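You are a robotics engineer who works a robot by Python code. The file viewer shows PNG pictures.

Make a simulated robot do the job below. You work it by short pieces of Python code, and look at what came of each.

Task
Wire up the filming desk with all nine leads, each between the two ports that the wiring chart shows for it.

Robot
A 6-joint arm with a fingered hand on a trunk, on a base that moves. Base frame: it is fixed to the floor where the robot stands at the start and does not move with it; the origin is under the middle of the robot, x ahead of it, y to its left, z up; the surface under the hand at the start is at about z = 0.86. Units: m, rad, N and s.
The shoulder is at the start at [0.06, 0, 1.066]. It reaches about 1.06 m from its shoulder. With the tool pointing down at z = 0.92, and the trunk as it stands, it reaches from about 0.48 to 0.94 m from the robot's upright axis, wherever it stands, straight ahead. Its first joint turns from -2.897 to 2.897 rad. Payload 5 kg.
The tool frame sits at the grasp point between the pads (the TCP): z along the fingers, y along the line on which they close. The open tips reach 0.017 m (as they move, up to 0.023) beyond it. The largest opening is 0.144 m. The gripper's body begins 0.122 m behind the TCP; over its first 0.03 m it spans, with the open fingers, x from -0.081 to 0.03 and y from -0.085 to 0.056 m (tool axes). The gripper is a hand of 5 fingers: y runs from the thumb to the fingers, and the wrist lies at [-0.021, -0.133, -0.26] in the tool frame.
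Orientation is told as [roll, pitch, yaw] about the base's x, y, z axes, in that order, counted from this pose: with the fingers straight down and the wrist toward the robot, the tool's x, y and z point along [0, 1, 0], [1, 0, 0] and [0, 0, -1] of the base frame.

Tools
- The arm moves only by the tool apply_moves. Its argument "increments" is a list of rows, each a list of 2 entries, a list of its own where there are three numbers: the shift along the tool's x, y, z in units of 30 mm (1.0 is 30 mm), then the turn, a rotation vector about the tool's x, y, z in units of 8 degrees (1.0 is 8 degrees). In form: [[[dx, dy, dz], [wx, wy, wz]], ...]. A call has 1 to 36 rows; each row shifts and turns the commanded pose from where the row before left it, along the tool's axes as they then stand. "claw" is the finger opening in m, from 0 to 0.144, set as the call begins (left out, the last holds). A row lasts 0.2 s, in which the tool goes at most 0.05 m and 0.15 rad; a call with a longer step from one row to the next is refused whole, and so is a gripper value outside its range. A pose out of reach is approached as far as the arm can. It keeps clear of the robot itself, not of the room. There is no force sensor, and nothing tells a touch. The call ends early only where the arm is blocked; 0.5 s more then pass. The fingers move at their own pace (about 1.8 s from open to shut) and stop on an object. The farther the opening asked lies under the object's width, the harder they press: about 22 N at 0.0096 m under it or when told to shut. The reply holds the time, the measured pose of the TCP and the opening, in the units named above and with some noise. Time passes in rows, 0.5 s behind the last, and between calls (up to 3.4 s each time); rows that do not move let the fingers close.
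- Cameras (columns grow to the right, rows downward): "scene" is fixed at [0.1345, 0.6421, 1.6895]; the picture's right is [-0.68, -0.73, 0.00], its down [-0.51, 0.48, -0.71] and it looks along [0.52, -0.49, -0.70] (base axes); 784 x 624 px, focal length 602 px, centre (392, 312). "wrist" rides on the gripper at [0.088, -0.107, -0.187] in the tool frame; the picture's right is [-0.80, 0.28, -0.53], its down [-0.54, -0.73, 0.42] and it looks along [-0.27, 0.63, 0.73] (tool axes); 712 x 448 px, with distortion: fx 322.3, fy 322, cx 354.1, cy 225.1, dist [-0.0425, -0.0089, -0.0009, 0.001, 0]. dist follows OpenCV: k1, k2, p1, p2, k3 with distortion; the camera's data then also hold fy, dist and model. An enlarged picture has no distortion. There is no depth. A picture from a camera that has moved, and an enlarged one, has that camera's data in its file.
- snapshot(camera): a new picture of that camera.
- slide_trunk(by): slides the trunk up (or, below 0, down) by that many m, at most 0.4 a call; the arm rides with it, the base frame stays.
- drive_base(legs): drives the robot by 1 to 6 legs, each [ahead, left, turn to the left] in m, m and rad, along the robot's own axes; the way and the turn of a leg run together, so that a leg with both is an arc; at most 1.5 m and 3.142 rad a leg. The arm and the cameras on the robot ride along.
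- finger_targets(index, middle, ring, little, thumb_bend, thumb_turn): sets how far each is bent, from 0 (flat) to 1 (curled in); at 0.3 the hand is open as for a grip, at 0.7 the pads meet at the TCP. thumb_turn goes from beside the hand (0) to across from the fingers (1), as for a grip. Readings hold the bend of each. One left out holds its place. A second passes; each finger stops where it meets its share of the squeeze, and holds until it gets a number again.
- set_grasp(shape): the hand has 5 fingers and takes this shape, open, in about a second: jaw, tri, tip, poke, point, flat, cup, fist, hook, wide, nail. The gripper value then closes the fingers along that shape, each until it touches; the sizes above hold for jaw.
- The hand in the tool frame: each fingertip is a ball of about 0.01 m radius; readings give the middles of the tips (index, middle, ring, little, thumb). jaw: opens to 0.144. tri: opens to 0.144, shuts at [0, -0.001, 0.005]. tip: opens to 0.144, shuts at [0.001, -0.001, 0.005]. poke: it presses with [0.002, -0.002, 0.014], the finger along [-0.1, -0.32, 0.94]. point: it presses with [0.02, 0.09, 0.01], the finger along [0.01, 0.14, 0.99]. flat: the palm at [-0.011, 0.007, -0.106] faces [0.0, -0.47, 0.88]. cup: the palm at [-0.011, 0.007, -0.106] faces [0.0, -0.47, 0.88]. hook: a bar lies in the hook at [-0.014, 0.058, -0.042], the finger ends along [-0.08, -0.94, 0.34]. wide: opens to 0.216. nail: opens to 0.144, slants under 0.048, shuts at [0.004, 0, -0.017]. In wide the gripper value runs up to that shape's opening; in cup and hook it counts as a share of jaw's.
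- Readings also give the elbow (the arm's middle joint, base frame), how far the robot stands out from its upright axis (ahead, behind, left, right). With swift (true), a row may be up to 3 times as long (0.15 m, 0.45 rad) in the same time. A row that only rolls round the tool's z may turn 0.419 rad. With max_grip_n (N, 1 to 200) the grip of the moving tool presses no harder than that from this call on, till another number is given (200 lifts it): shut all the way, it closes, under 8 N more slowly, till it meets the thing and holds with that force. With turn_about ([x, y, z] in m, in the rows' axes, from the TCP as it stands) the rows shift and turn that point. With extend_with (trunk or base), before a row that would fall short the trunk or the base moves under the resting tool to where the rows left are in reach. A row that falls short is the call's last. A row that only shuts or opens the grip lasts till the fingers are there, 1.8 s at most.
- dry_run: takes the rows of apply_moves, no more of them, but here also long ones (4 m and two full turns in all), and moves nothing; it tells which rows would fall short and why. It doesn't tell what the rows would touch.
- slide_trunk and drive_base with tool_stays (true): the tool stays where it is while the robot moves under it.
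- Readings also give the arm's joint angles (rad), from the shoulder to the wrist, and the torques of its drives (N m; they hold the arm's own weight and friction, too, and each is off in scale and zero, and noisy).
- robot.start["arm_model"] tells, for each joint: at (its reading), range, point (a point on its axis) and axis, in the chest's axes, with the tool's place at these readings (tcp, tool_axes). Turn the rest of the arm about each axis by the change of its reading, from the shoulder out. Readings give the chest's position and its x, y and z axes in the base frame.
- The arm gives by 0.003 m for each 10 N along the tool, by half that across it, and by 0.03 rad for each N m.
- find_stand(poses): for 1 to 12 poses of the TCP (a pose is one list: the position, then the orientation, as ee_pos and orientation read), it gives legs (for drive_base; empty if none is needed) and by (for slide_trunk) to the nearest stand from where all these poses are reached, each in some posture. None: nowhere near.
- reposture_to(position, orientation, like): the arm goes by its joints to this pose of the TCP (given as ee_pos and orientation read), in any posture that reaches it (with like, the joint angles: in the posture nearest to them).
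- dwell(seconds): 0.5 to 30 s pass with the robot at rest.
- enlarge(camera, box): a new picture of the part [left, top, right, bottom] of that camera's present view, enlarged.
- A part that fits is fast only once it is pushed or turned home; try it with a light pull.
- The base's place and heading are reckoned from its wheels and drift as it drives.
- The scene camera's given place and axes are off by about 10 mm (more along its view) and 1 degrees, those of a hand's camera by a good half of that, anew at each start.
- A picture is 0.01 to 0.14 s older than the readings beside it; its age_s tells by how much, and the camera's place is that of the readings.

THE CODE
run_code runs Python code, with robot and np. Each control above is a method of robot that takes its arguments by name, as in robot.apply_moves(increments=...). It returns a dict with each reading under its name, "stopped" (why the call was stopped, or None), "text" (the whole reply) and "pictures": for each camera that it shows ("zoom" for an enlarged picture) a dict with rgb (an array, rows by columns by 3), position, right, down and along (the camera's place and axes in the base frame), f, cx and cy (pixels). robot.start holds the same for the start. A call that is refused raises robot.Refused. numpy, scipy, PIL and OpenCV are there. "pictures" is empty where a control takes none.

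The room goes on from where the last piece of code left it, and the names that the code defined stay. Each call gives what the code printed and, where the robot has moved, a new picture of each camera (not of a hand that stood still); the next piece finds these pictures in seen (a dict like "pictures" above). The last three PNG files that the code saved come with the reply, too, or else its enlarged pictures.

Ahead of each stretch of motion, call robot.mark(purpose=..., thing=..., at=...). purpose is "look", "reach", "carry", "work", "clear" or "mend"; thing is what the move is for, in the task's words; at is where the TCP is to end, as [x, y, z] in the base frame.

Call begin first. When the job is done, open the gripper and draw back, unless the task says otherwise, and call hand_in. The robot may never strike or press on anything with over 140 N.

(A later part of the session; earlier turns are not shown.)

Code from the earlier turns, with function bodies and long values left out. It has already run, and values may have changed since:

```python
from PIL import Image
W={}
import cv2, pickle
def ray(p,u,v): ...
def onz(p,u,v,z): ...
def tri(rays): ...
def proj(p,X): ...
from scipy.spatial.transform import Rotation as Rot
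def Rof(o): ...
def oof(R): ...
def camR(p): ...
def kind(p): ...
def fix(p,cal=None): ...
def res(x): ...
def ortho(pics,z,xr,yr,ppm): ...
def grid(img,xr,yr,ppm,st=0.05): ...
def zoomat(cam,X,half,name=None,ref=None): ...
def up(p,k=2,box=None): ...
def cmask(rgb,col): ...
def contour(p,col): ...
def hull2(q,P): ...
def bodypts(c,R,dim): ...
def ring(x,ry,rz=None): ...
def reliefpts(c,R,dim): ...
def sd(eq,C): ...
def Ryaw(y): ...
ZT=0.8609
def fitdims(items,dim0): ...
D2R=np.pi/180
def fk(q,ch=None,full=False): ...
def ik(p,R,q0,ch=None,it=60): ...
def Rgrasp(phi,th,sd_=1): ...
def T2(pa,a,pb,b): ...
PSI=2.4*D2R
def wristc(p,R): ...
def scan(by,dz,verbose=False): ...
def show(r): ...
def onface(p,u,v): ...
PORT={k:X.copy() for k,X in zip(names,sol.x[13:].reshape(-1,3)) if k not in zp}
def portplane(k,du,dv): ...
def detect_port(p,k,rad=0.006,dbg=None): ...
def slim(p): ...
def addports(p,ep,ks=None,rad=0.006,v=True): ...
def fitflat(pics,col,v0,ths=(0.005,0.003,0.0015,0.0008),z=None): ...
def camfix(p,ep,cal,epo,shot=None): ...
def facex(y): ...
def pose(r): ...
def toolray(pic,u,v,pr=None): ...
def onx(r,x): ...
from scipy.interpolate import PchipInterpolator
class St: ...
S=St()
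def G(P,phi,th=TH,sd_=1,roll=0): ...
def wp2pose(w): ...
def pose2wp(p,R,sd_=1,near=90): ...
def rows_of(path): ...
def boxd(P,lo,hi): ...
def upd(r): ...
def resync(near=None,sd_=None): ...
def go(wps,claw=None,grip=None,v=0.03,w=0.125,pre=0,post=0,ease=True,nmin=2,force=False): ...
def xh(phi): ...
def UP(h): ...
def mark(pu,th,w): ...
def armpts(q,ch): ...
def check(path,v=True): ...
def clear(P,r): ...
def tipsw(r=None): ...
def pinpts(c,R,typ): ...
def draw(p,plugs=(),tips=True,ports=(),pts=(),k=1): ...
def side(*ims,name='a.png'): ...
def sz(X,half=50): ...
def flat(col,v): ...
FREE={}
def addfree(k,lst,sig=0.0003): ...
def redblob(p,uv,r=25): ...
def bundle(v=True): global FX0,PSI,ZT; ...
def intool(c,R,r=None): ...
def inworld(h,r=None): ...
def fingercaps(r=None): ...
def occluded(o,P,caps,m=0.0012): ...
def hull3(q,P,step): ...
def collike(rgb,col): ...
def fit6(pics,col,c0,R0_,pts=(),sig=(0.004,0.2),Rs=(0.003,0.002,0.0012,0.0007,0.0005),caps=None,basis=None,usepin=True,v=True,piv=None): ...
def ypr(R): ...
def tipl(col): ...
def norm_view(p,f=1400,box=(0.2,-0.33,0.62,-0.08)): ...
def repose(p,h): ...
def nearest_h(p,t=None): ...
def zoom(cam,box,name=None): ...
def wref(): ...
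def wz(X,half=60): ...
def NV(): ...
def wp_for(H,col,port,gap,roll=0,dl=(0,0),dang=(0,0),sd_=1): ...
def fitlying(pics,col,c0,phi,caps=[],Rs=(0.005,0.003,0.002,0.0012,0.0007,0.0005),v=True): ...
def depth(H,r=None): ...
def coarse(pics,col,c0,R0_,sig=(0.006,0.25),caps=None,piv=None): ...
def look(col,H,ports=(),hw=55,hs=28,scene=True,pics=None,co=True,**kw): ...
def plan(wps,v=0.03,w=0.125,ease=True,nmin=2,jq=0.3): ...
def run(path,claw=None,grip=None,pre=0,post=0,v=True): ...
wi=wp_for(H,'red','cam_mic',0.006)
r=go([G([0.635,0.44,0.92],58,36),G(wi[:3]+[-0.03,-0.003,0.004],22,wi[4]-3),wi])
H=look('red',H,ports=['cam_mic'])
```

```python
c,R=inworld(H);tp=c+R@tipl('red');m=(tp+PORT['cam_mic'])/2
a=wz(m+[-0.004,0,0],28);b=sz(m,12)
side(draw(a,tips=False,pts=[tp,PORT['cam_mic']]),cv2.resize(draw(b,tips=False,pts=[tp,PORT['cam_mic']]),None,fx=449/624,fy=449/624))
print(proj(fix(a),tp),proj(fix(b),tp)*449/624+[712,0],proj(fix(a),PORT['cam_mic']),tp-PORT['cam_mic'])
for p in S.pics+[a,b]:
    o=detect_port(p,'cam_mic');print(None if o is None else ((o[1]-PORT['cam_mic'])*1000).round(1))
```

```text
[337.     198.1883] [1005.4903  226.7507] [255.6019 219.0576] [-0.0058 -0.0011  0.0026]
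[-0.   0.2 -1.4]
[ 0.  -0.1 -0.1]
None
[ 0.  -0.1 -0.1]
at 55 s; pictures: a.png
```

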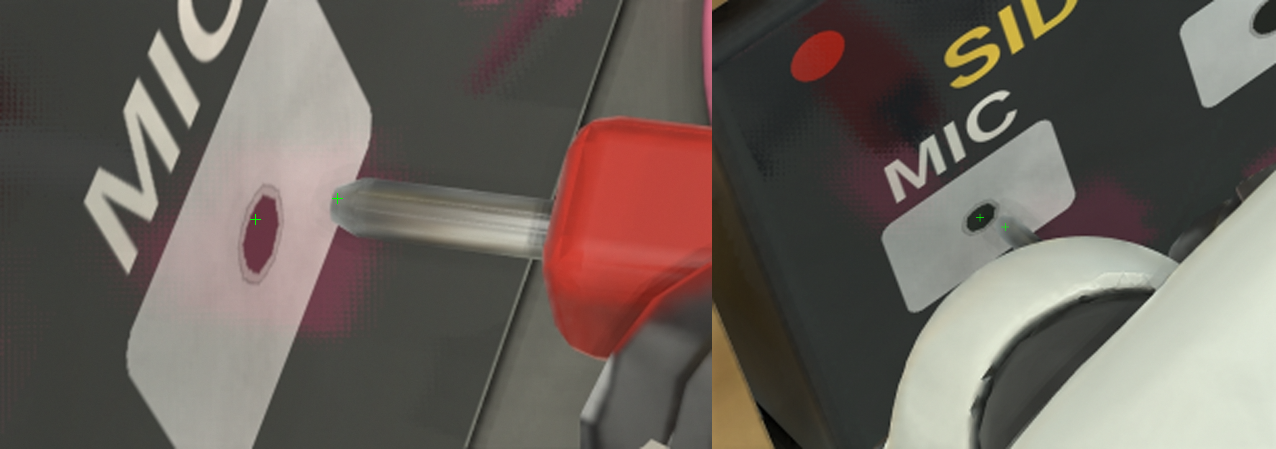

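```python
def FLU(d): return np.array([d@NV(),d@xh(PSI/D2R+90),d[2]])
def pinned(p,port,uv=None):
    "camera data shifted so that the port projects where it is seen"
    q=fix(p)
    if uv is None:
        o=detect_port(p,port)
        if o is None: print('port not found in',kind(p));return p
        uv=o[0]
    o,d=ray(q,*uv);X=PORT[port];p2=dict(p);sh=(X-o)-d*((X-o)@d);p2['shift']=p.get('shift',0)+sh;return p2
_fix0=fix
def fix(p,cal=None):
    q=_fix0(p,cal)
    if 'shift' in p: q['position']=q['position']+p['shift']
    return q
ap_,bp_=pinned(a,'cam_mic',(262,234)),pinned(b,'cam_mic')
print(ap_['shift']*1000,bp_['shift']*1000)
X,e=tri([ray(fix(ap_),335,205),ray(fix(bp_),404,314)]);print(FLU(X-PORT['cam_mic'])*1000,e)
print(ray(fix(ap_),335,205)[1],ray(fix(bp_),404,314)[1])
p2=[pinned(p,'cam_mic') for p in S.pics]
c,R=fit6([ap_,p2[0]],'red',c,R,pts=[(0,tipl('red'),(335,205))],Rs=(0.001,0.0007,0.0005));print(FLU(c+R@tipl('red')-PORT['cam_mic'])*1000,ypr(R))
g=bp_['rgb'][230:400,320:500].astype(float);g=np.clip((g-g.mean())*3+128,0,255).astype(np.uint8);Image.fromarray(cv2.resize(g,None,fx=3,fy=3,interpolation=cv2.INTER_CUBIC)).save('a.png')
```

```text
[ 0.5162 -0.6022  0.5695] [0.0386 0.0571 0.0168]
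[-5.8205 -0.5606  3.4278] [np.float64(0.00028906814072801514), np.float64(0.0002890681407278134)]
[ 0.421  -0.4049 -0.8117] [ 0.609  -0.1891 -0.7703]
fit d [ 0.5 -1.   0.4] [-2.1 -0.8  1.6] +- [0.9 1.5 3. ] [3.9 1.7 1. ] n [35, 73, 71, 73] rms 0.1
[-5.5182 -0.9535  3.3611] [ 6.9 -6.4 -4. ]
at 55 s; pictures: a.png
```

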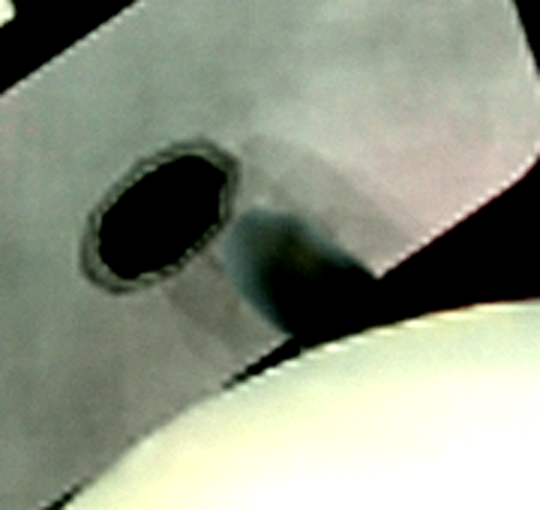

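```python
c,R=fit6([ap_,p2[0],dict(bp_,rgb=bp_['rgb']*0)],'red',c,R,pts=[(0,tipl('red'),(335,205)),(2,tipl('red'),(401.5,307.5))],Rs=(0.001,0.0007,0.0005),sig=(0.0012,0.06));print(FLU(c+R@tipl('red')-PORT['cam_mic'])*1000,ypr(R))
H=intool(c,R);depth(H)
def tiprel(H,col,port):
    c,R=inworld(H);return (FLU(c+R@tipl(col)-PORT[port])*1000).round(2),ypr(R)
def comp(w):
    "way point shifted by the present tracking error"
    p,R=pose(S.last);pt,Rt=wp2pose(w);dR=S.R@R.T
    return pose2wp(pt+(S.p-p),dR@Rt,w[5],w[3])
mark('work','red lead',wp_for(H,'red','cam_mic',-0.014))
r=go([comp(wp_for(H,'red','cam_mic',0.002))],v=0.004,w=0.05)
print(tiprel(H,'red','cam_mic'))
def peek(col,H,port,hw=35,hs=14):
    c,R=inworld(H);m=c+R@tipl(col)*0.8;a=pinned(wz(m,hw),port);b=sz(m,hs);S.pics=[a,b]
    side(draw(a,[(col,c,R)],tips=False,ports=[port]),cv2.resize(draw(b,[(col,c,R)],tips=False,ports=[port]),None,fx=449/624,fy=449/624,interpolation=cv2.INTER_AREA))
peek('red',H,'cam_mic')
```

```text
fit d [-0.2  0.3  0.6] [-0.3 -0.7  0.4] +- [0.2 0.4 0.8] [2.6 1.2 0.7] n [34, 74, 71, 74, 0, 0] rms 0.11
[-5.8985 -0.452   4.2557] [ 7.3 -7.  -4.4]
tips in plug frame (mm) [[-5.8, -15.1, 3.1], [-3.3, 14.7, 6.1]]
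rows 5 clear rack/shelf/chart/table [0.02  0.06  0.099 0.044] [(4, 1), (4, 18), (4, 8), (0, 13)] lim 0.66 q6 1.71 dq 0.07 err 0.0000 [-0.76  0.69  1.11 -1.47  1.9   2.13]
t 56.3 err mm [ 0.5 -2.5  0.3] mrad [2. 0. 1.] w 0.005 tq [-0.81, -30.65, 0.71, -16.45, -3.06, -0.66, -0.25]
(array([-0.76, -0.  ,  0.04]), array([ 2.4, -0. , -3.9]))
port not found in wrist
at 56 s; pictures: scene, wrist, a.png
```

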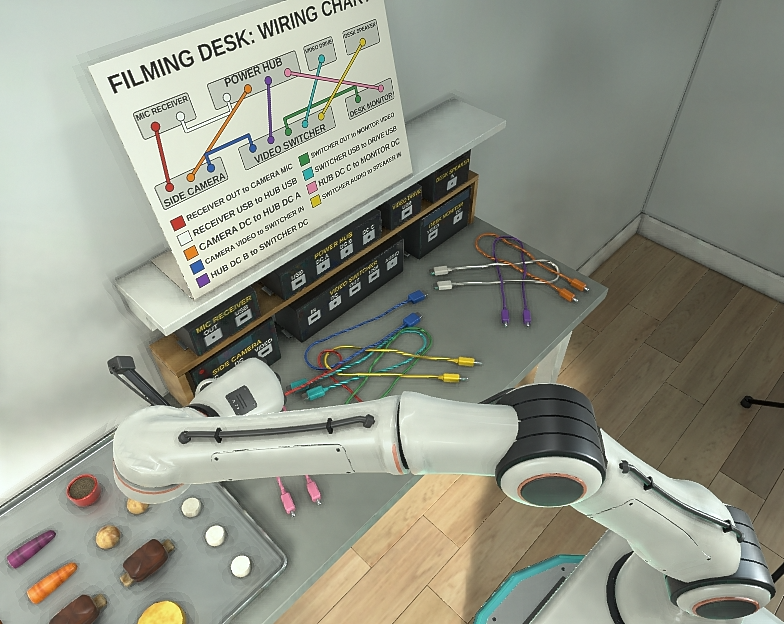

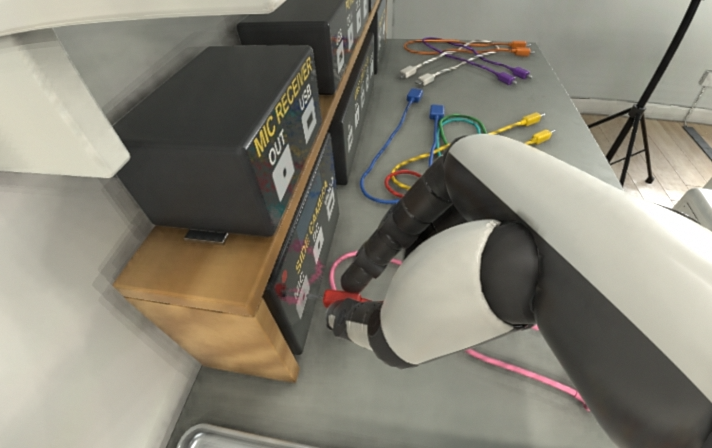

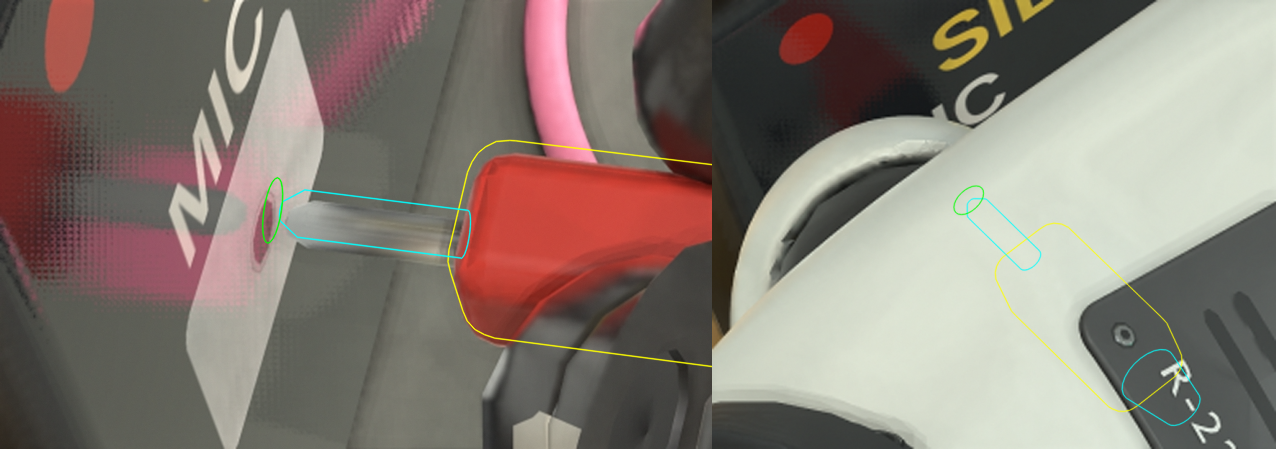

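```python
def onplane(p,uv,port):
    o,d=ray(fix(p),*uv);return o+d*((PORT[port]-o)@NV())/(d@NV())
a=pinned(S.pics[0],'cam_mic',(265,229));print(a['shift'])
e=FLU(onplane(a,(265.5,217.5),'cam_mic')-PORT['cam_mic']);print(e*1000)
def shift(w,f=0,l=0,u=0):
    w=np.array(w,float);w[:3]+=f*NV()+l*xh(PSI/D2R+90)+UP(u);return w
w1=shift(S.w,0.0005,-e[1],-e[2])
r=run([w1,shift(w1,0.002),shift(w1,0.004),shift(w1,0.006)])
print(tiprel(H,'red','cam_mic'),r['fingertips'][0],r['fingertips'][4])
peek('red',H,'cam_mic')
```

```text
[-0.0003 -0.0013  0.0006]
[-0.     -0.5757  0.6953]
t 57.3 err mm [-1.6 -1.9  0.5] mrad [1. 0. 1.] w 0.005 tq [-0.9, -31.03, 0.64, -16.77, -3.24, -1.16, -0.19]
(array([ 3.59,  1.2 , -0.46]), array([ 2.4, -0. , -4. ])) [0.0006, 0.0139, 0.0053] [0.0016, -0.0162, 0.0055]
port not found in wrist
at 58 s; pictures: scene, wrist, a.png
```

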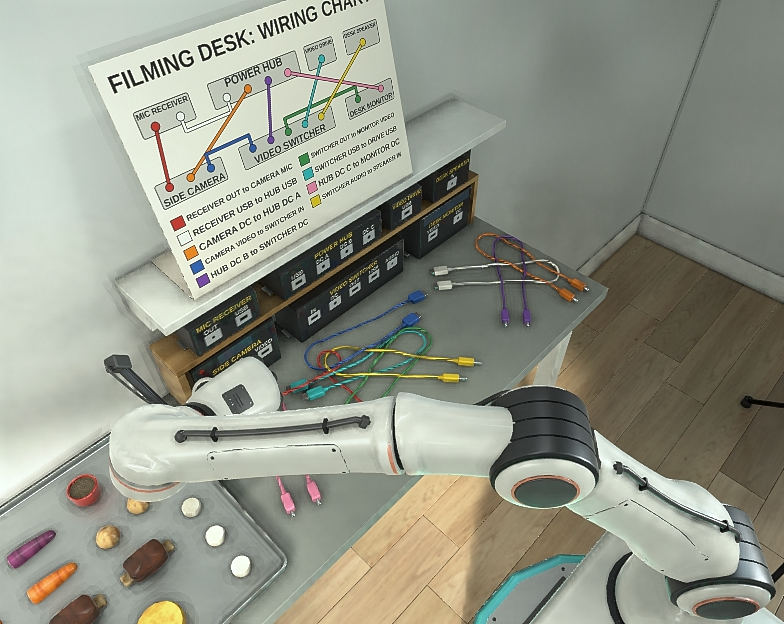

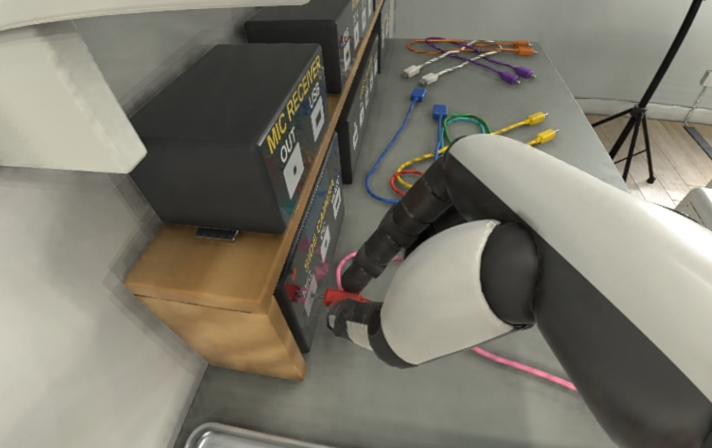

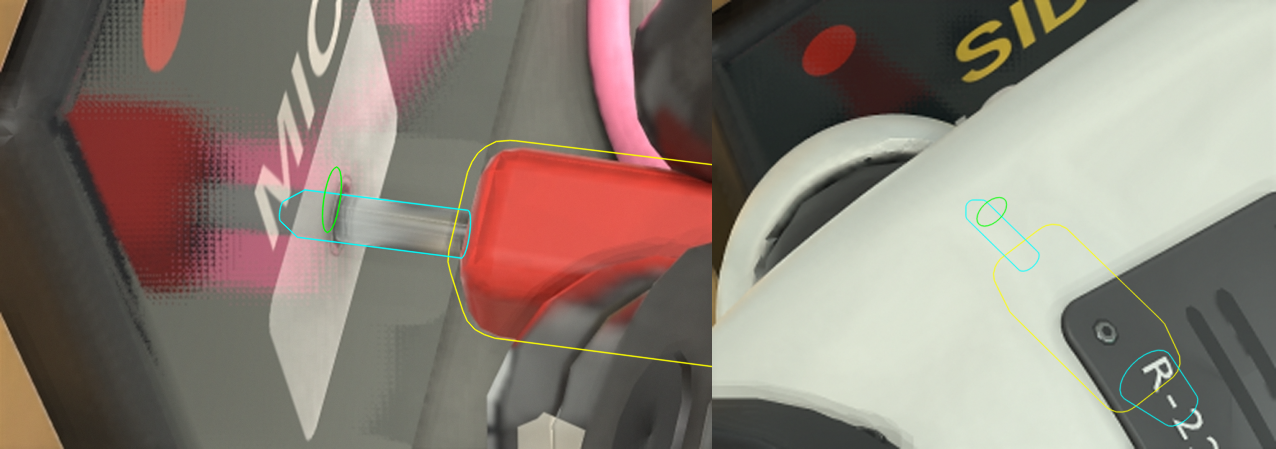

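```python
w1=S.w.copy()
r=run([shift(w1,x_) for x_ in(0.003,0.006,0.009,0.011,0.0125)])
print(tiprel(H,'red','cam_mic'),r['fingertips'][0],r['fingertips'][4])
peek('red',H,'cam_mic',hw=50)
```

```text
t 59.1 err mm [-1.9 -0.3  1.4] mrad [1. 1. 1.] w 0.0036 tq [-0.28, -29.87, 0.78, -15.56, -2.78, -1.31, -0.29]
(array([15.86,  2.79,  0.4 ]), array([ 2.4,  0. , -3.9])) [0.0021, 0.0096, 0.0057] [0.0003, -0.0102, 0.0031]
port not found in wrist
at 59 s; pictures: scene, wrist, a.png
```

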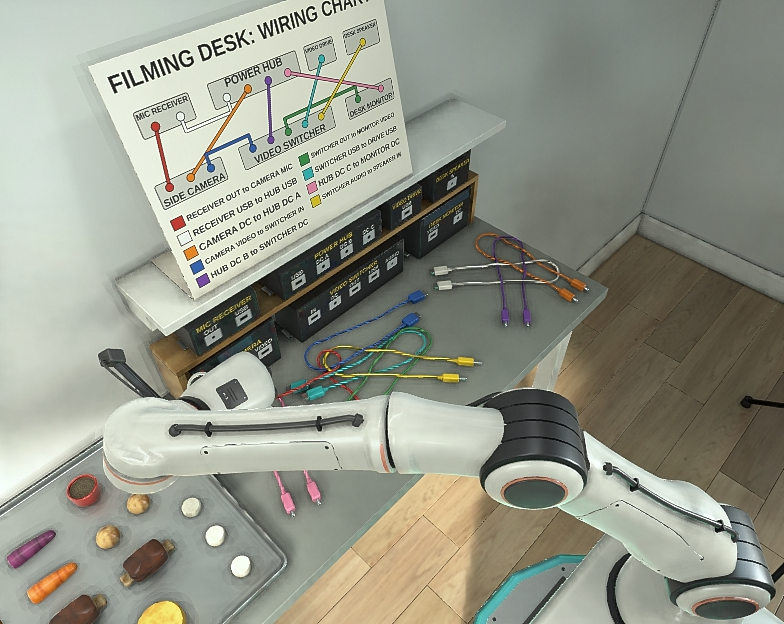

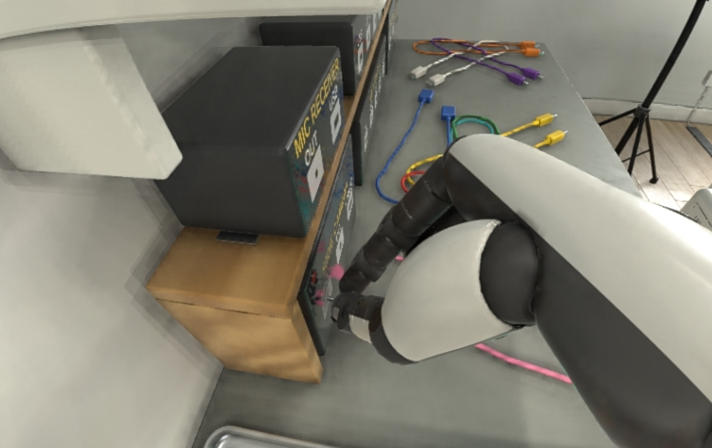

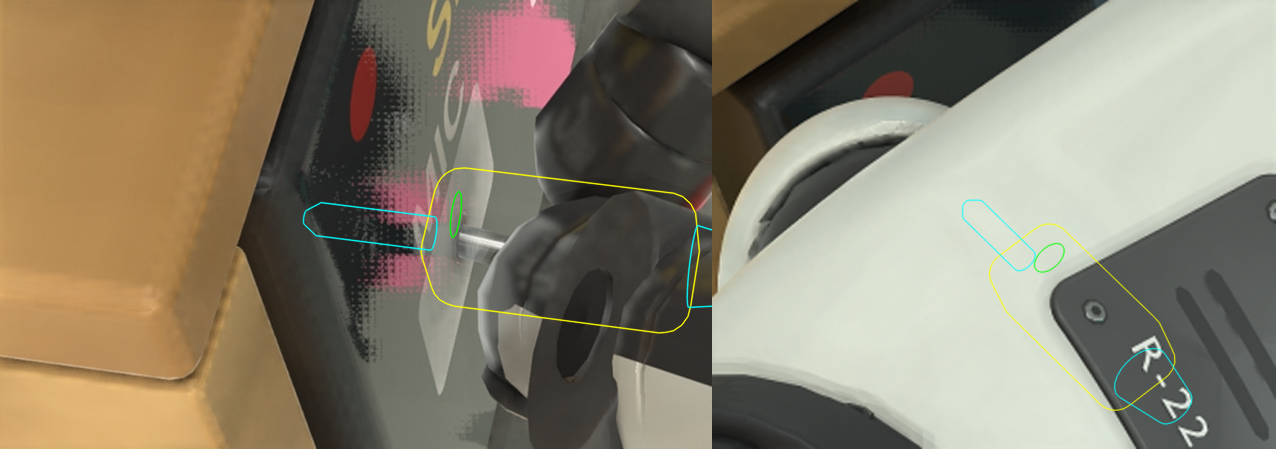

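```python
mark('mend','red lead',shift(S.w,-0.012))
r=run([shift(S.w,-0.002,0,0.001),shift(S.w,-0.007,-0.001,0.001),shift(S.w,-0.012,-0.002,0.001)],claw=0.034)
print(r['fingertips'][0],r['fingertips'][4])
a=wz(PORT['cam_mic']-0.015*NV(),50);Image.fromarray(draw(a,tips=False,ports=['cam_mic'])).save('a.png')
```

```text
t 60.5 err mm [-0.3 -1.7 -0. ] mrad [2. 1. 3.] w 0.0224 tq [0.08, -31.29, 0.56, -16.74, -3.17, -0.52, -0.34]
[0.0008, 0.0207, 0.0062] [-0.0004, -0.025, 0.0043]
at 61 s; pictures: scene, wrist, a.png
```

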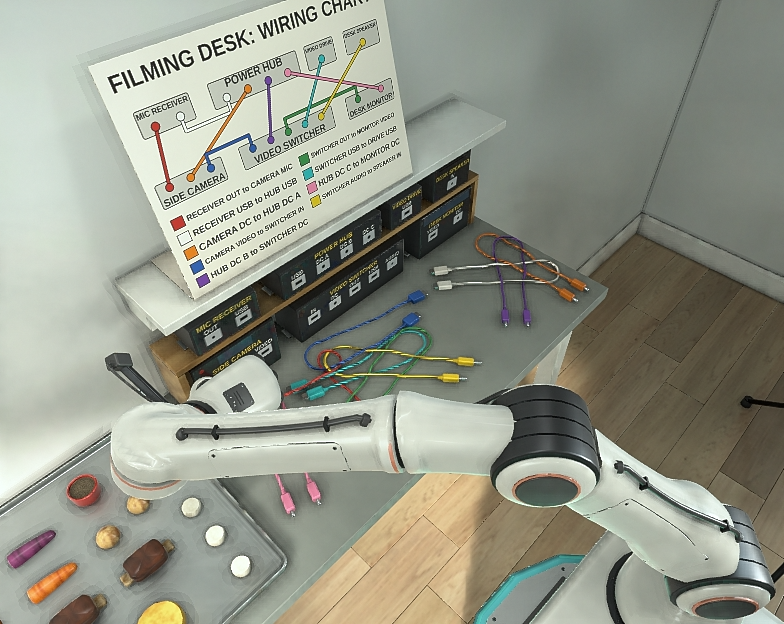

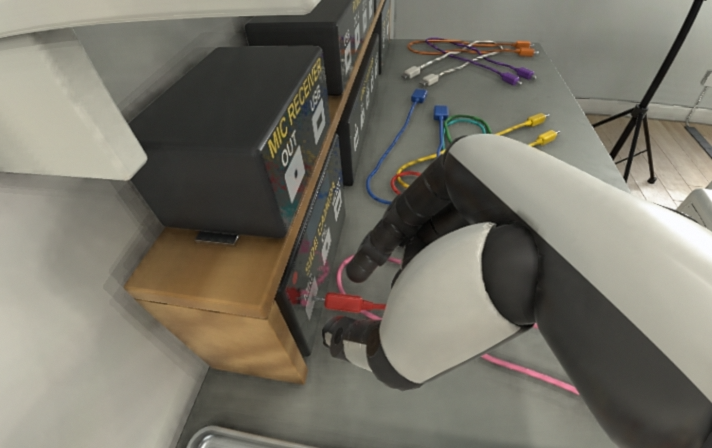

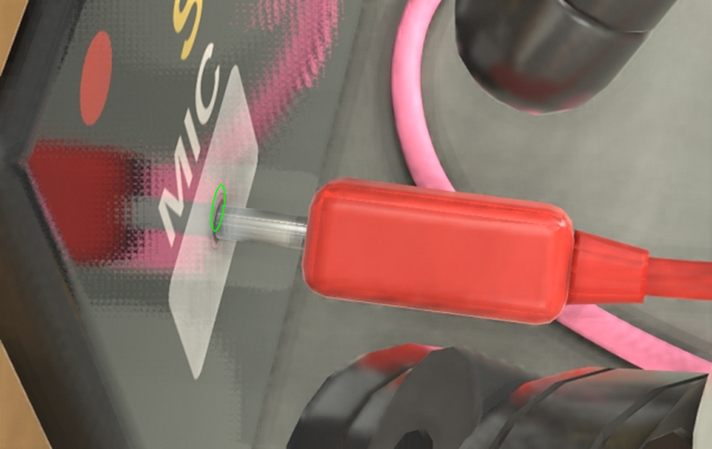

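```python
ap_=pinned(a,'cam_mic',(219,222));print(ap_['shift'])
best=[]
for roll in(-0.5,0,0.5):
  for pit in(0,-0.15):
    R=Rot.from_euler('ZYX',[PSI,pit,roll]).as_matrix();c=PORT['cam_mic']-0.0235*R[:,0]
    c,R=fit6([ap_],'red',c,R,sig=(0.003,0.0003,0.0003,0.5,0.15,0.15),piv=np.array([0.0235,0,0]),caps=[])
    print(FLU(c-PORT['cam_mic'])*1000,ypr(R));best.append((c,R))
side(draw(ap_,[('red',*best[0])],tips=False),draw(ap_,[('red',*best[1])],tips=False))
```

```text
[ 0.0004 -0.0012  0.0007]
fit d [-1. -0.  0.] [0.9 2.2 0. ] +- [0.3 0.1 0.3] [3.1 3.2 0.4] n [117, 70] rms 0.11
[-24.5257   0.4229   0.8324] [  1.4   2.  -27.7]
fit d [-0.1 -0.  -0. ] [-3.2 -0.2  4.1] +- [0.2 0.1 0.3] [1.4 3.1 0.3] n [119, 78] rms 0.08
[-23.3888  -1.5121  -2.7213] [  6.1  -6.7 -32.3]
fit d [-0.2  0.  -0. ] [-23.3  -4.9   1.3] +- [0.3 0.2 0.3] [1.7 3.7 1.1] n [119, 77] rms 0.1
[-23.6319  -0.8892  -1.8537] [  4.6  -4.5 -23.4]
fit d [-0.1  0.  -0. ] [-21.9   1.    3.8] +- [0.2 0.2 0.3] [1.8 3.1 0.9] n [119, 77] rms 0.1
[-23.342   -1.4101  -2.8467] [  5.9  -6.9 -22.4]
fit d [-0.2 -0.   0. ] [32.  -1.8  6.3] +- [0.3 0.3 0.2] [1.6 1.4 4. ] n [117, 78] rms 0.11
[-23.5715  -1.3208  -2.332 ] [ 5.6 -5.7 60.6]
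fit d [ 0. -0.  0.] [31.7  3.2  3.6] +- [0.3 0.3 0.2] [1.4 1.5 4.4] n [118, 79] rms 0.1
[-23.1353  -1.9737  -3.6023] [ 7.2 -8.8 59.7]
at 61 s; pictures: a.png
```

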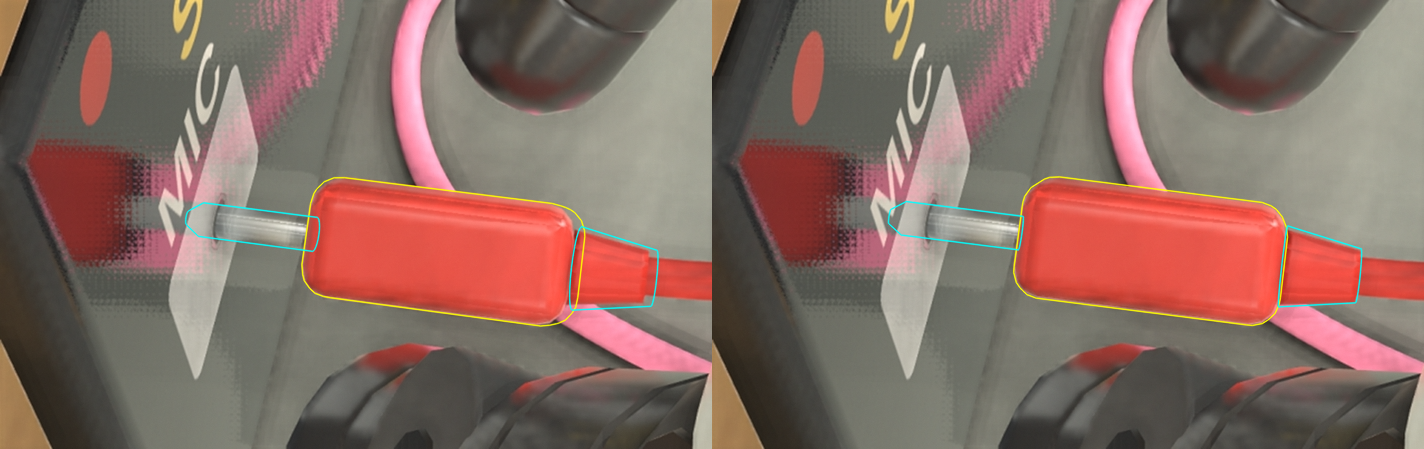

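```python
c,R=best[1];sh=ap_['shift'];OFF=np.array([-0.0007,-0.0014,0.0005])
gp=c-0.003*R[:,0]-sh
w0=G(gp-OFF,PSI/D2R,38)
mark('work','red lead',G(PORT['cam_mic']-0.017*NV(),PSI/D2R,38))
r=run(plan([w0],v=0.004),claw=0.02)
r=run([S.w],claw=0.0,grip=18)
print(r['fingertips'][0],r['fingertips'][4],FLU(tipsw()[[0,4]].mean(0)-PORT['cam_mic']+sh)*1000)
def onaxis(port,d,sh): return PORT[port]-sh-d*NV()-OFF
r=run([G(onaxis('cam_mic',d,sh),PSI/D2R,38) for d in(0.026,0.0245,0.022,0.019,0.0165,0.0145)])
print(r['fingertips'][0],r['fingertips'][4],FLU(tipsw()[[0,4]].mean(0)-PORT['cam_mic']+sh)*1000)
a=wz(PORT['cam_mic']-0.012*NV(),45);Image.fromarray(draw(a,tips=False,ports=['cam_mic'])).save('a.png')
```

```text
t 62.0 err mm [ 0.4 -2.  -2.1] mrad [2. 2. 3.] w 0.0196 tq [-0.38, -29.22, 0.71, -16.7, -2.96, -0.39, -0.37]
t 63.5 err mm [ 0.4 -1.9 -2. ] mrad [2. 2. 1.] w 0.0099 tq [-0.45, -29.85, 0.94, -16.12, -3.15, -0.5, -0.23]
[0.0014, 0.0139, 0.0065] [0.0017, -0.0124, 0.0034] [-24.0952  -3.9904  -4.5749]
t 65.0 err mm [-6.3 -2.1  1.1] mrad [ 4.  6. -5.] w 0.0098 tq [2.12, -29.98, 0.4, -19.54, -5.1, -2.66, 0.06]
[0.0014, 0.0139, 0.0065] [-0.0016, -0.012, 0.0034] [-20.2393  -2.4158   0.598 ]
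at 65 s; pictures: scene, wrist, a.png
```

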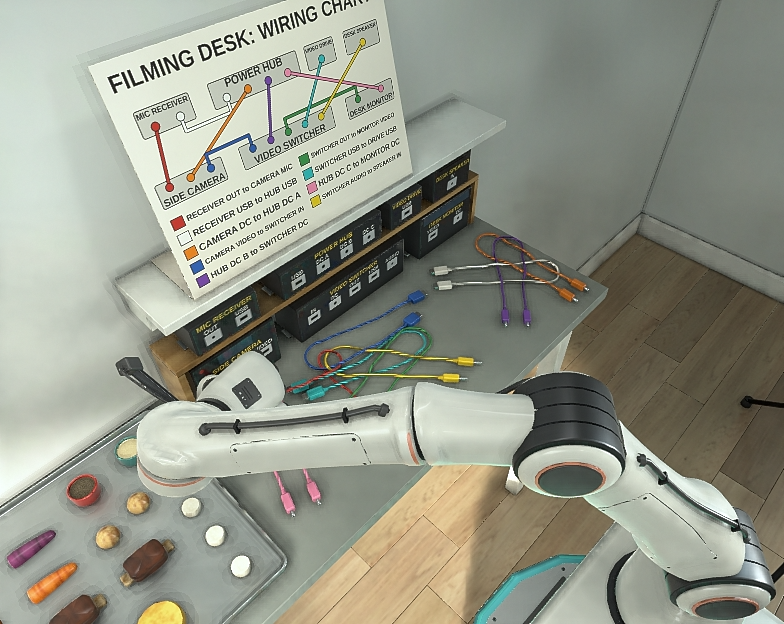

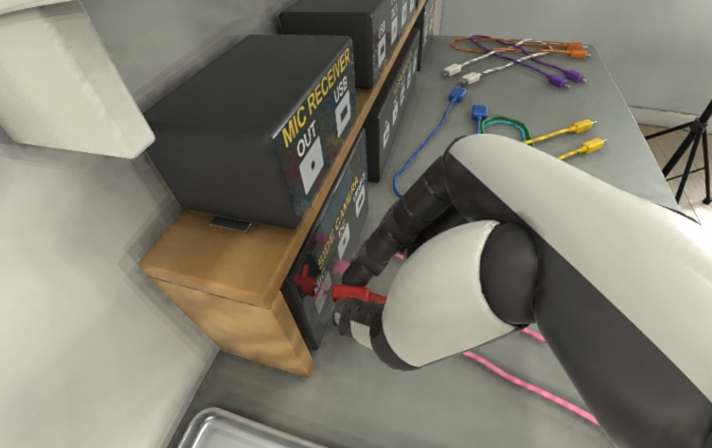

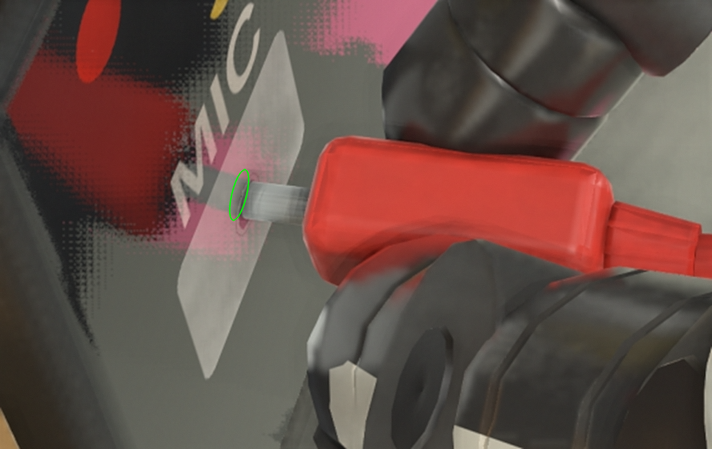

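```python
ap_=pinned(a,'cam_mic',(247,202));print(ap_['shift'])
best=[]
for roll in(-0.3,0):
  for pit in(0,0.1):
    R=Rot.from_euler('ZYX',[PSI+0.1,pit,roll]).as_matrix();c=PORT['cam_mic']-0.0205*R[:,0]
    c,R=fit6([ap_],'red',c,R,sig=(0.003,0.0003,0.0003,0.3,0.15,0.15),piv=np.array([0.0205,0,0]))
    print(FLU(c-PORT['cam_mic'])*1000,ypr(R));best.append((c,R));depth(intool(c-ap_['shift'],R))
side(draw(ap_,[('red',*best[0])],tips=False),draw(ap_,[('red',*best[3])],tips=False))
```

```text
[ 0.0008 -0.0003  0.0004]
fit d [-0.1 -0.2  0. ] [ 8.2 -0.5  0.9] +- [0.3 0.1 0.3] [6.  3.8 1.4] n [74, 72] rms 0.11
[-20.4397  -2.6109   0.0106] [ 9.1 -0.3 -9. ]
tips in plug frame (mm) [[1.4, -11.9, -2.0], [0.3, 13.9, 2.9]]
fit d [-0.3 -0.2  0. ] [ 8.  -3.9 -1. ] +- [0.3 0.1 0.3] [6.8 3.4 1.2] n [73, 72] rms 0.12
[-20.6641  -2.2126   0.7492] [ 8.   1.7 -9.2]
tips in plug frame (mm) [[1.8, -12.2, -2.7], [0.2, 13.6, 2.1]]
fit d [-0.2 -0.2  0.1] [-6.   0.7  0.2] +- [0.3 0.2 0.3] [5.9 3.3 1.9] n [74, 72] rms 0.11
[-20.561   -2.3308   0.3678] [ 8.4  0.7 -6. ]
tips in plug frame (mm) [[1.7, -12.2, -1.7], [0.2, 13.7, 1.8]]
fit d [-0.4 -0.2  0.1] [-5.  -3.2 -1. ] +- [0.3 0.2 0.3] [5.7 3.1 1.7] n [73, 68] rms 0.11
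[-20.7285  -1.9415   1.0276] [ 7.3  2.5 -5.1]
tips in plug frame (mm) [[2.1, -12.6, -2.1], [0.1, 13.4, 0.8]]
at 65 s; pictures: a.png
```

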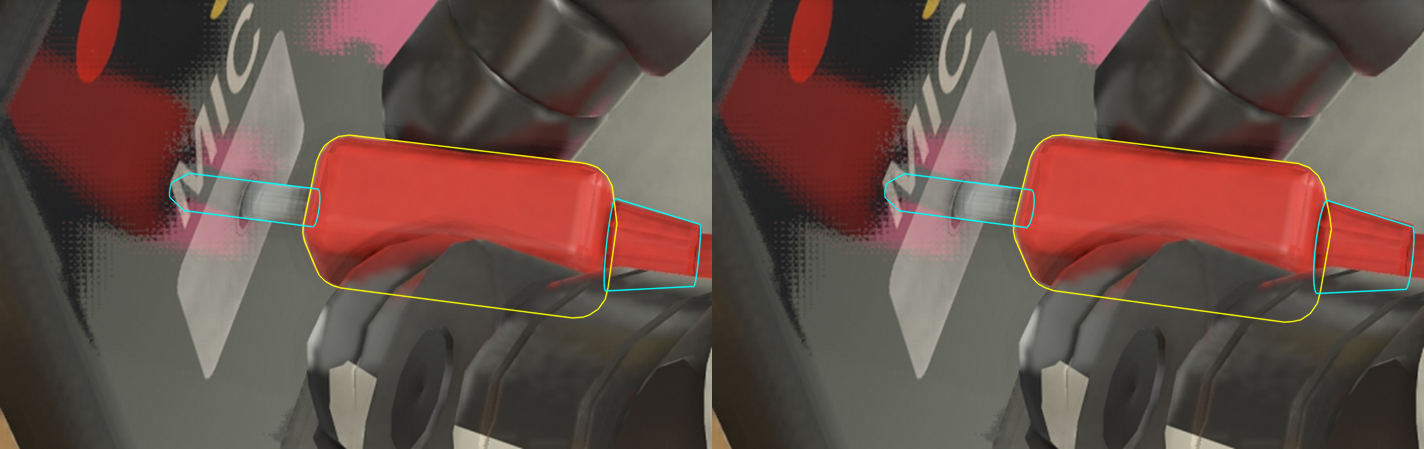

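```python
w1=shift(S.w,-0.003,0.0025,-0.0005);w1[3]-=5
wm=(S.w+w1)/2;wm=shift(wm,-0.001)
r=run([wm,w1,shift(w1,0.002),shift(w1,0.004),shift(w1,0.006),shift(w1,0.0075)])
sh=ap_['shift'];print(r['fingertips'][0],r['fingertips'][4],FLU(tipsw()[[0,4]].mean(0)-PORT['cam_mic']+sh)*1000)
a=wz(PORT['cam_mic']-0.012*NV(),45);Image.fromarray(draw(a,tips=False,ports=['cam_mic'])).save('a.png')
```

```text
t 66.5 err mm [-3.5 -1.6  1.1] mrad [2. 3. 3.] w 0.0099 tq [0.92, -31.61, 0.75, -19.81, -4.76, -2.83, 0.04]
[0.0005, 0.0144, 0.0064] [-0.0016, -0.012, 0.0034] [-12.9458   1.2507  -0.418 ]
at 66 s; pictures: scene, wrist, a.png
```

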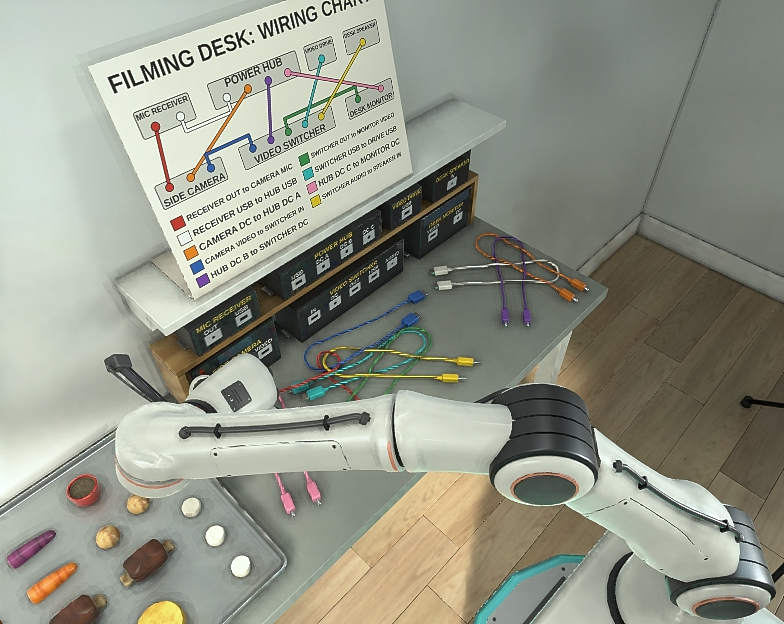

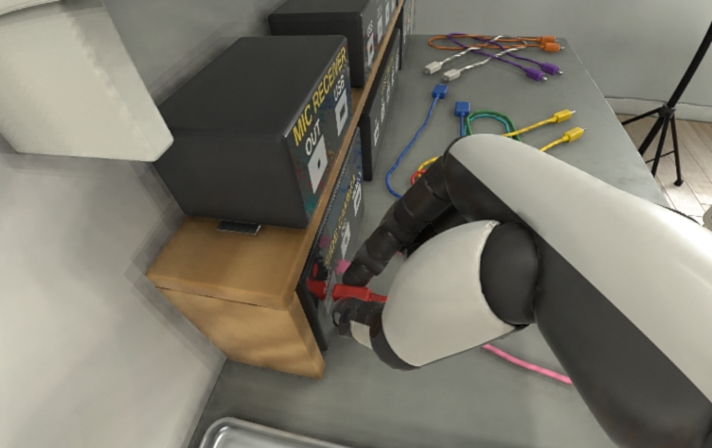

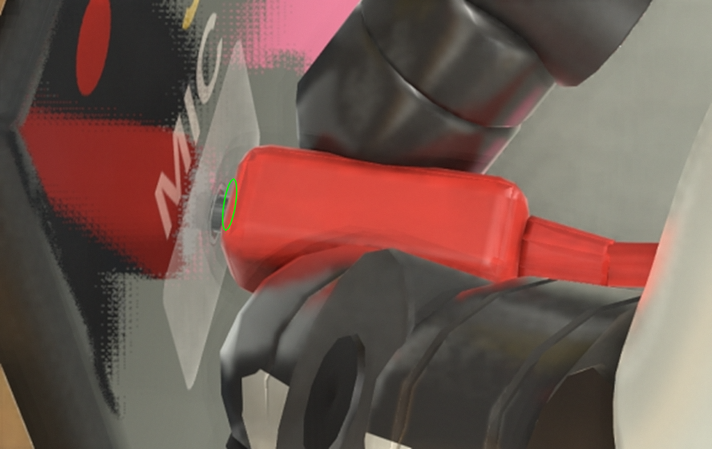

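```python
r=run([shift(S.w,0.001,-0.0003),shift(S.w,0.0025,-0.0006)])
print(r['fingertips'][0],r['fingertips'][4],FLU(tipsw()[[0,4]].mean(0)-PORT['cam_mic']+sh)*1000)
a2=wz(PORT['cam_mic']-0.006*NV()+[0,0.008,-0.003],40);side(a['rgb'],a2['rgb'])
```

```text
t 67.0 err mm [-5.7 -1.5  0.4] mrad [2. 5. 1.] w 0.0105 tq [2.62, -32.5, 0.79, -20.93, -5.78, -3.74, 0.3]
[0.0005, 0.0144, 0.0064] [-0.0007, -0.0113, 0.003] [-12.4715   0.4645  -0.6904]
at 67 s; pictures: scene, wrist, a.png
```

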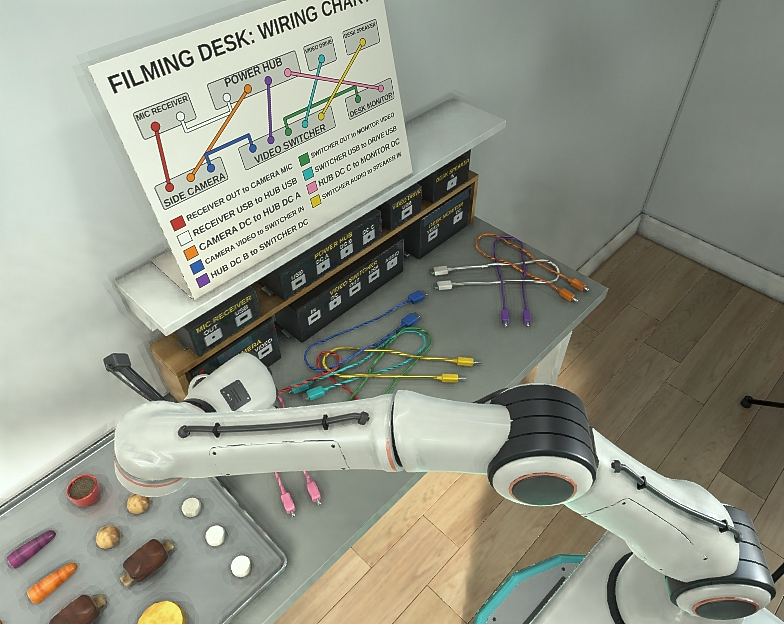

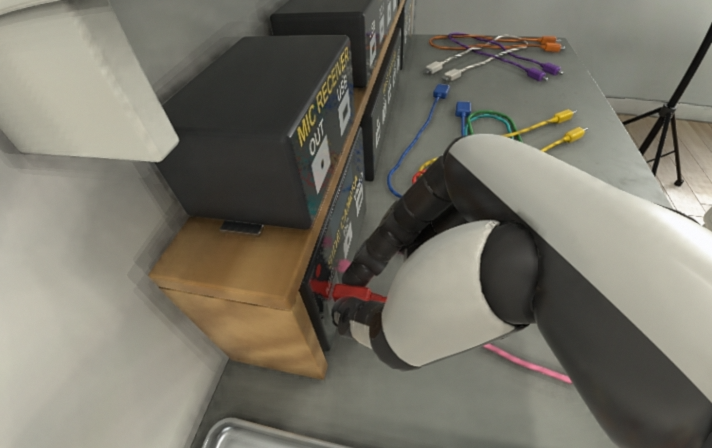

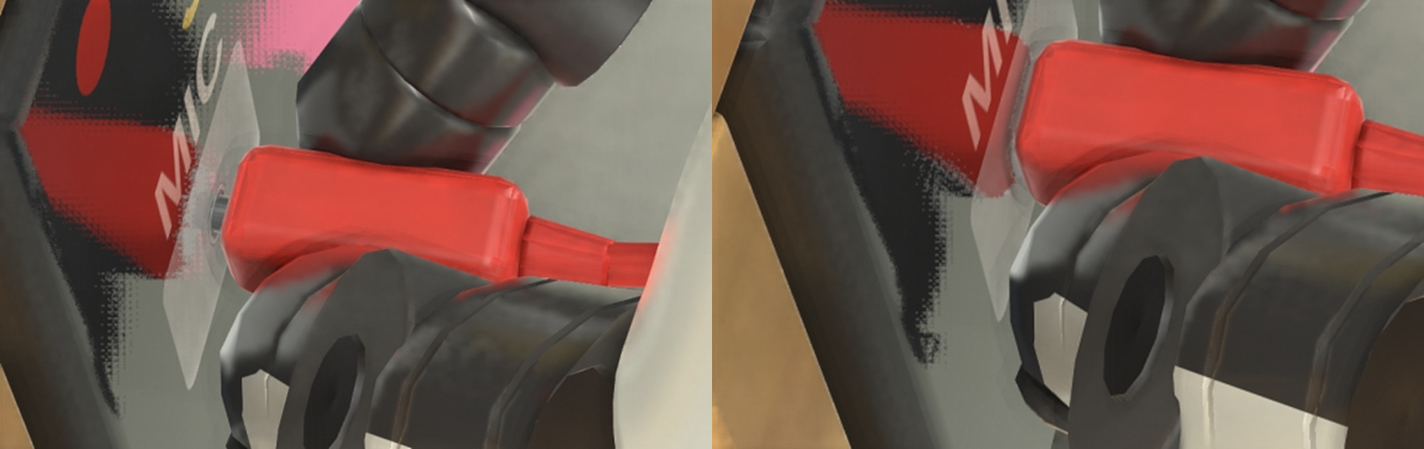

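```python
r=run([shift(S.w,-0.004),shift(S.w,-0.0072)])
print(r['fingertips'][0],r['fingertips'][4],FLU(tipsw()[[0,4]].mean(0)-PORT['cam_mic']+sh)*1000)
a3=wz(PORT['cam_mic']-0.006*NV()+[0,0.008,-0.003],40);side(a2['rgb'],a3['rgb'])
```

```text
t 67.7 err mm [ 1.8 -1.1  0.1] mrad [3. 0. 7.] w 0.0106 tq [-0.37, -32.54, 0.96, -17.26, -3.56, -1.23, -0.12]
[0.0019, 0.0144, 0.0047] [0.0005, -0.0133, 0.0031] [-11.5274   1.5196   0.4557]
at 68 s; pictures: scene, wrist, a.png
```

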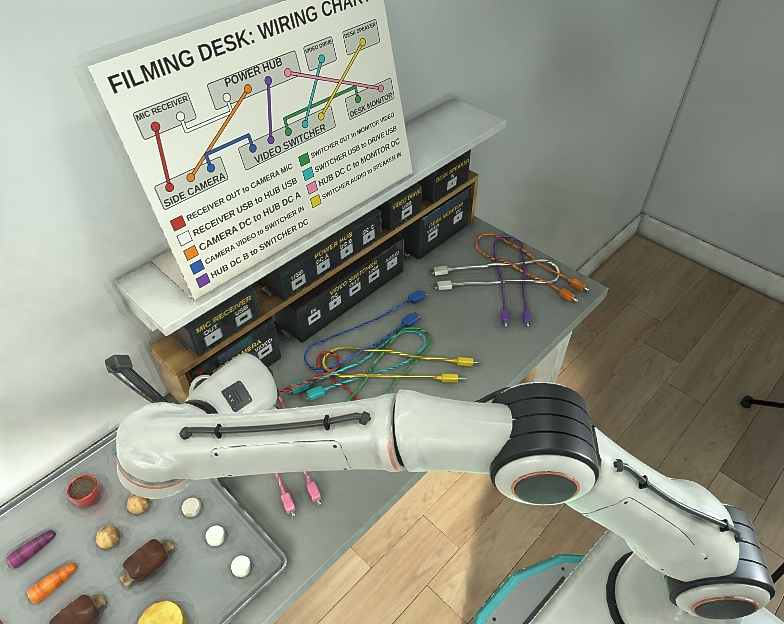

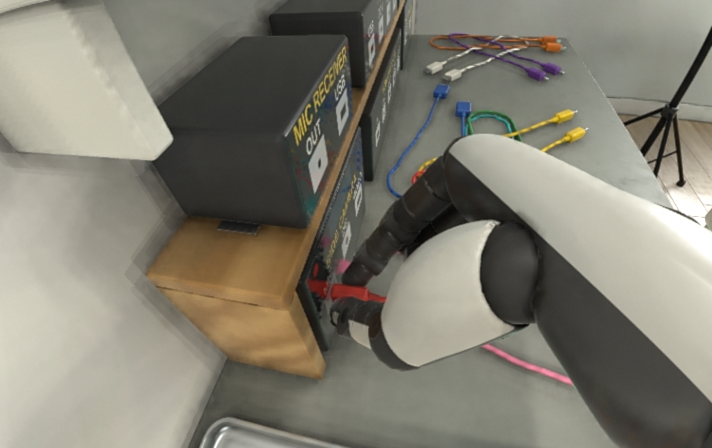

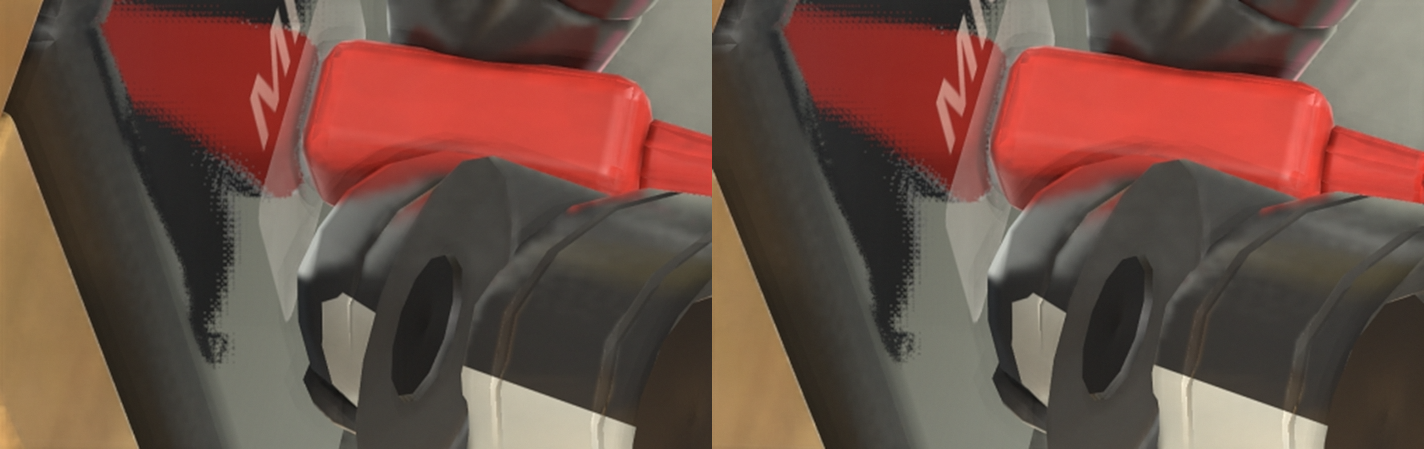

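```python
r=run([shift(S.w,-0.0015)])
mark('clear','red lead',shift(S.w,-0.03,0,0.03))
r=run([S.w],claw=0.024)
mark('reach','blue lead',G([0.61,0.10,0.96],90,0))
r=go([shift(S.w,-0.015,0,0.012),G([0.67,0.43,0.965],12,30),G([0.62,0.25,0.98],55,14),G([0.61,0.10,0.96],90,0)],claw=0.031)
def topview(name='a.png',xr=(0.40,0.79),yr=(-0.27,0.54),ppm=1700,z=None):
    ps=[zoom('scene',b) for b in([200,330,440,540],[260,270,500,470],[390,200,620,390])]
    S.top=ps;grid(ortho(ps,ZT+0.006 if z is None else z,xr,yr,ppm),xr,yr,ppm).save(name)
topview();zoom('scene',[185,350,265,415],'b.png');
```

```text
t 68.3 err mm [ 2.8 -1.   0.4] mrad [ 2.  2. -1.] w 0.0106 tq [-1.58, -33.38, 1.21, -18.05, -3.48, -0.56, -0.16]
t 69.8 err mm [ 1.4 -1.1 -0.3] mrad [0. 0. 1.] w 0.0221 tq [-0.47, -31.18, 0.85, -16.08, -3.05, -0.63, -0.26]
rows 17 clear rack/shelf/chart/table [0.014 0.046 0.063 0.055] [(0, 1), (11, 4), (11, 4), (0, 13)] lim 0.69 q6 0.85 dq 0.27 err 0.0000 [ 0.16 -0.08  1.86 -0.07  0.85 -0.47]
t 73.7 err mm [ 0.5 -3.2 -0.3] mrad [5. 0. 3.] w 0.0282 tq [-0.79, -17.2, 0.84, -18.51, 0.38, -1.6, -0.04]
at 74 s; pictures: scene, wrist, a.png, b.png
```

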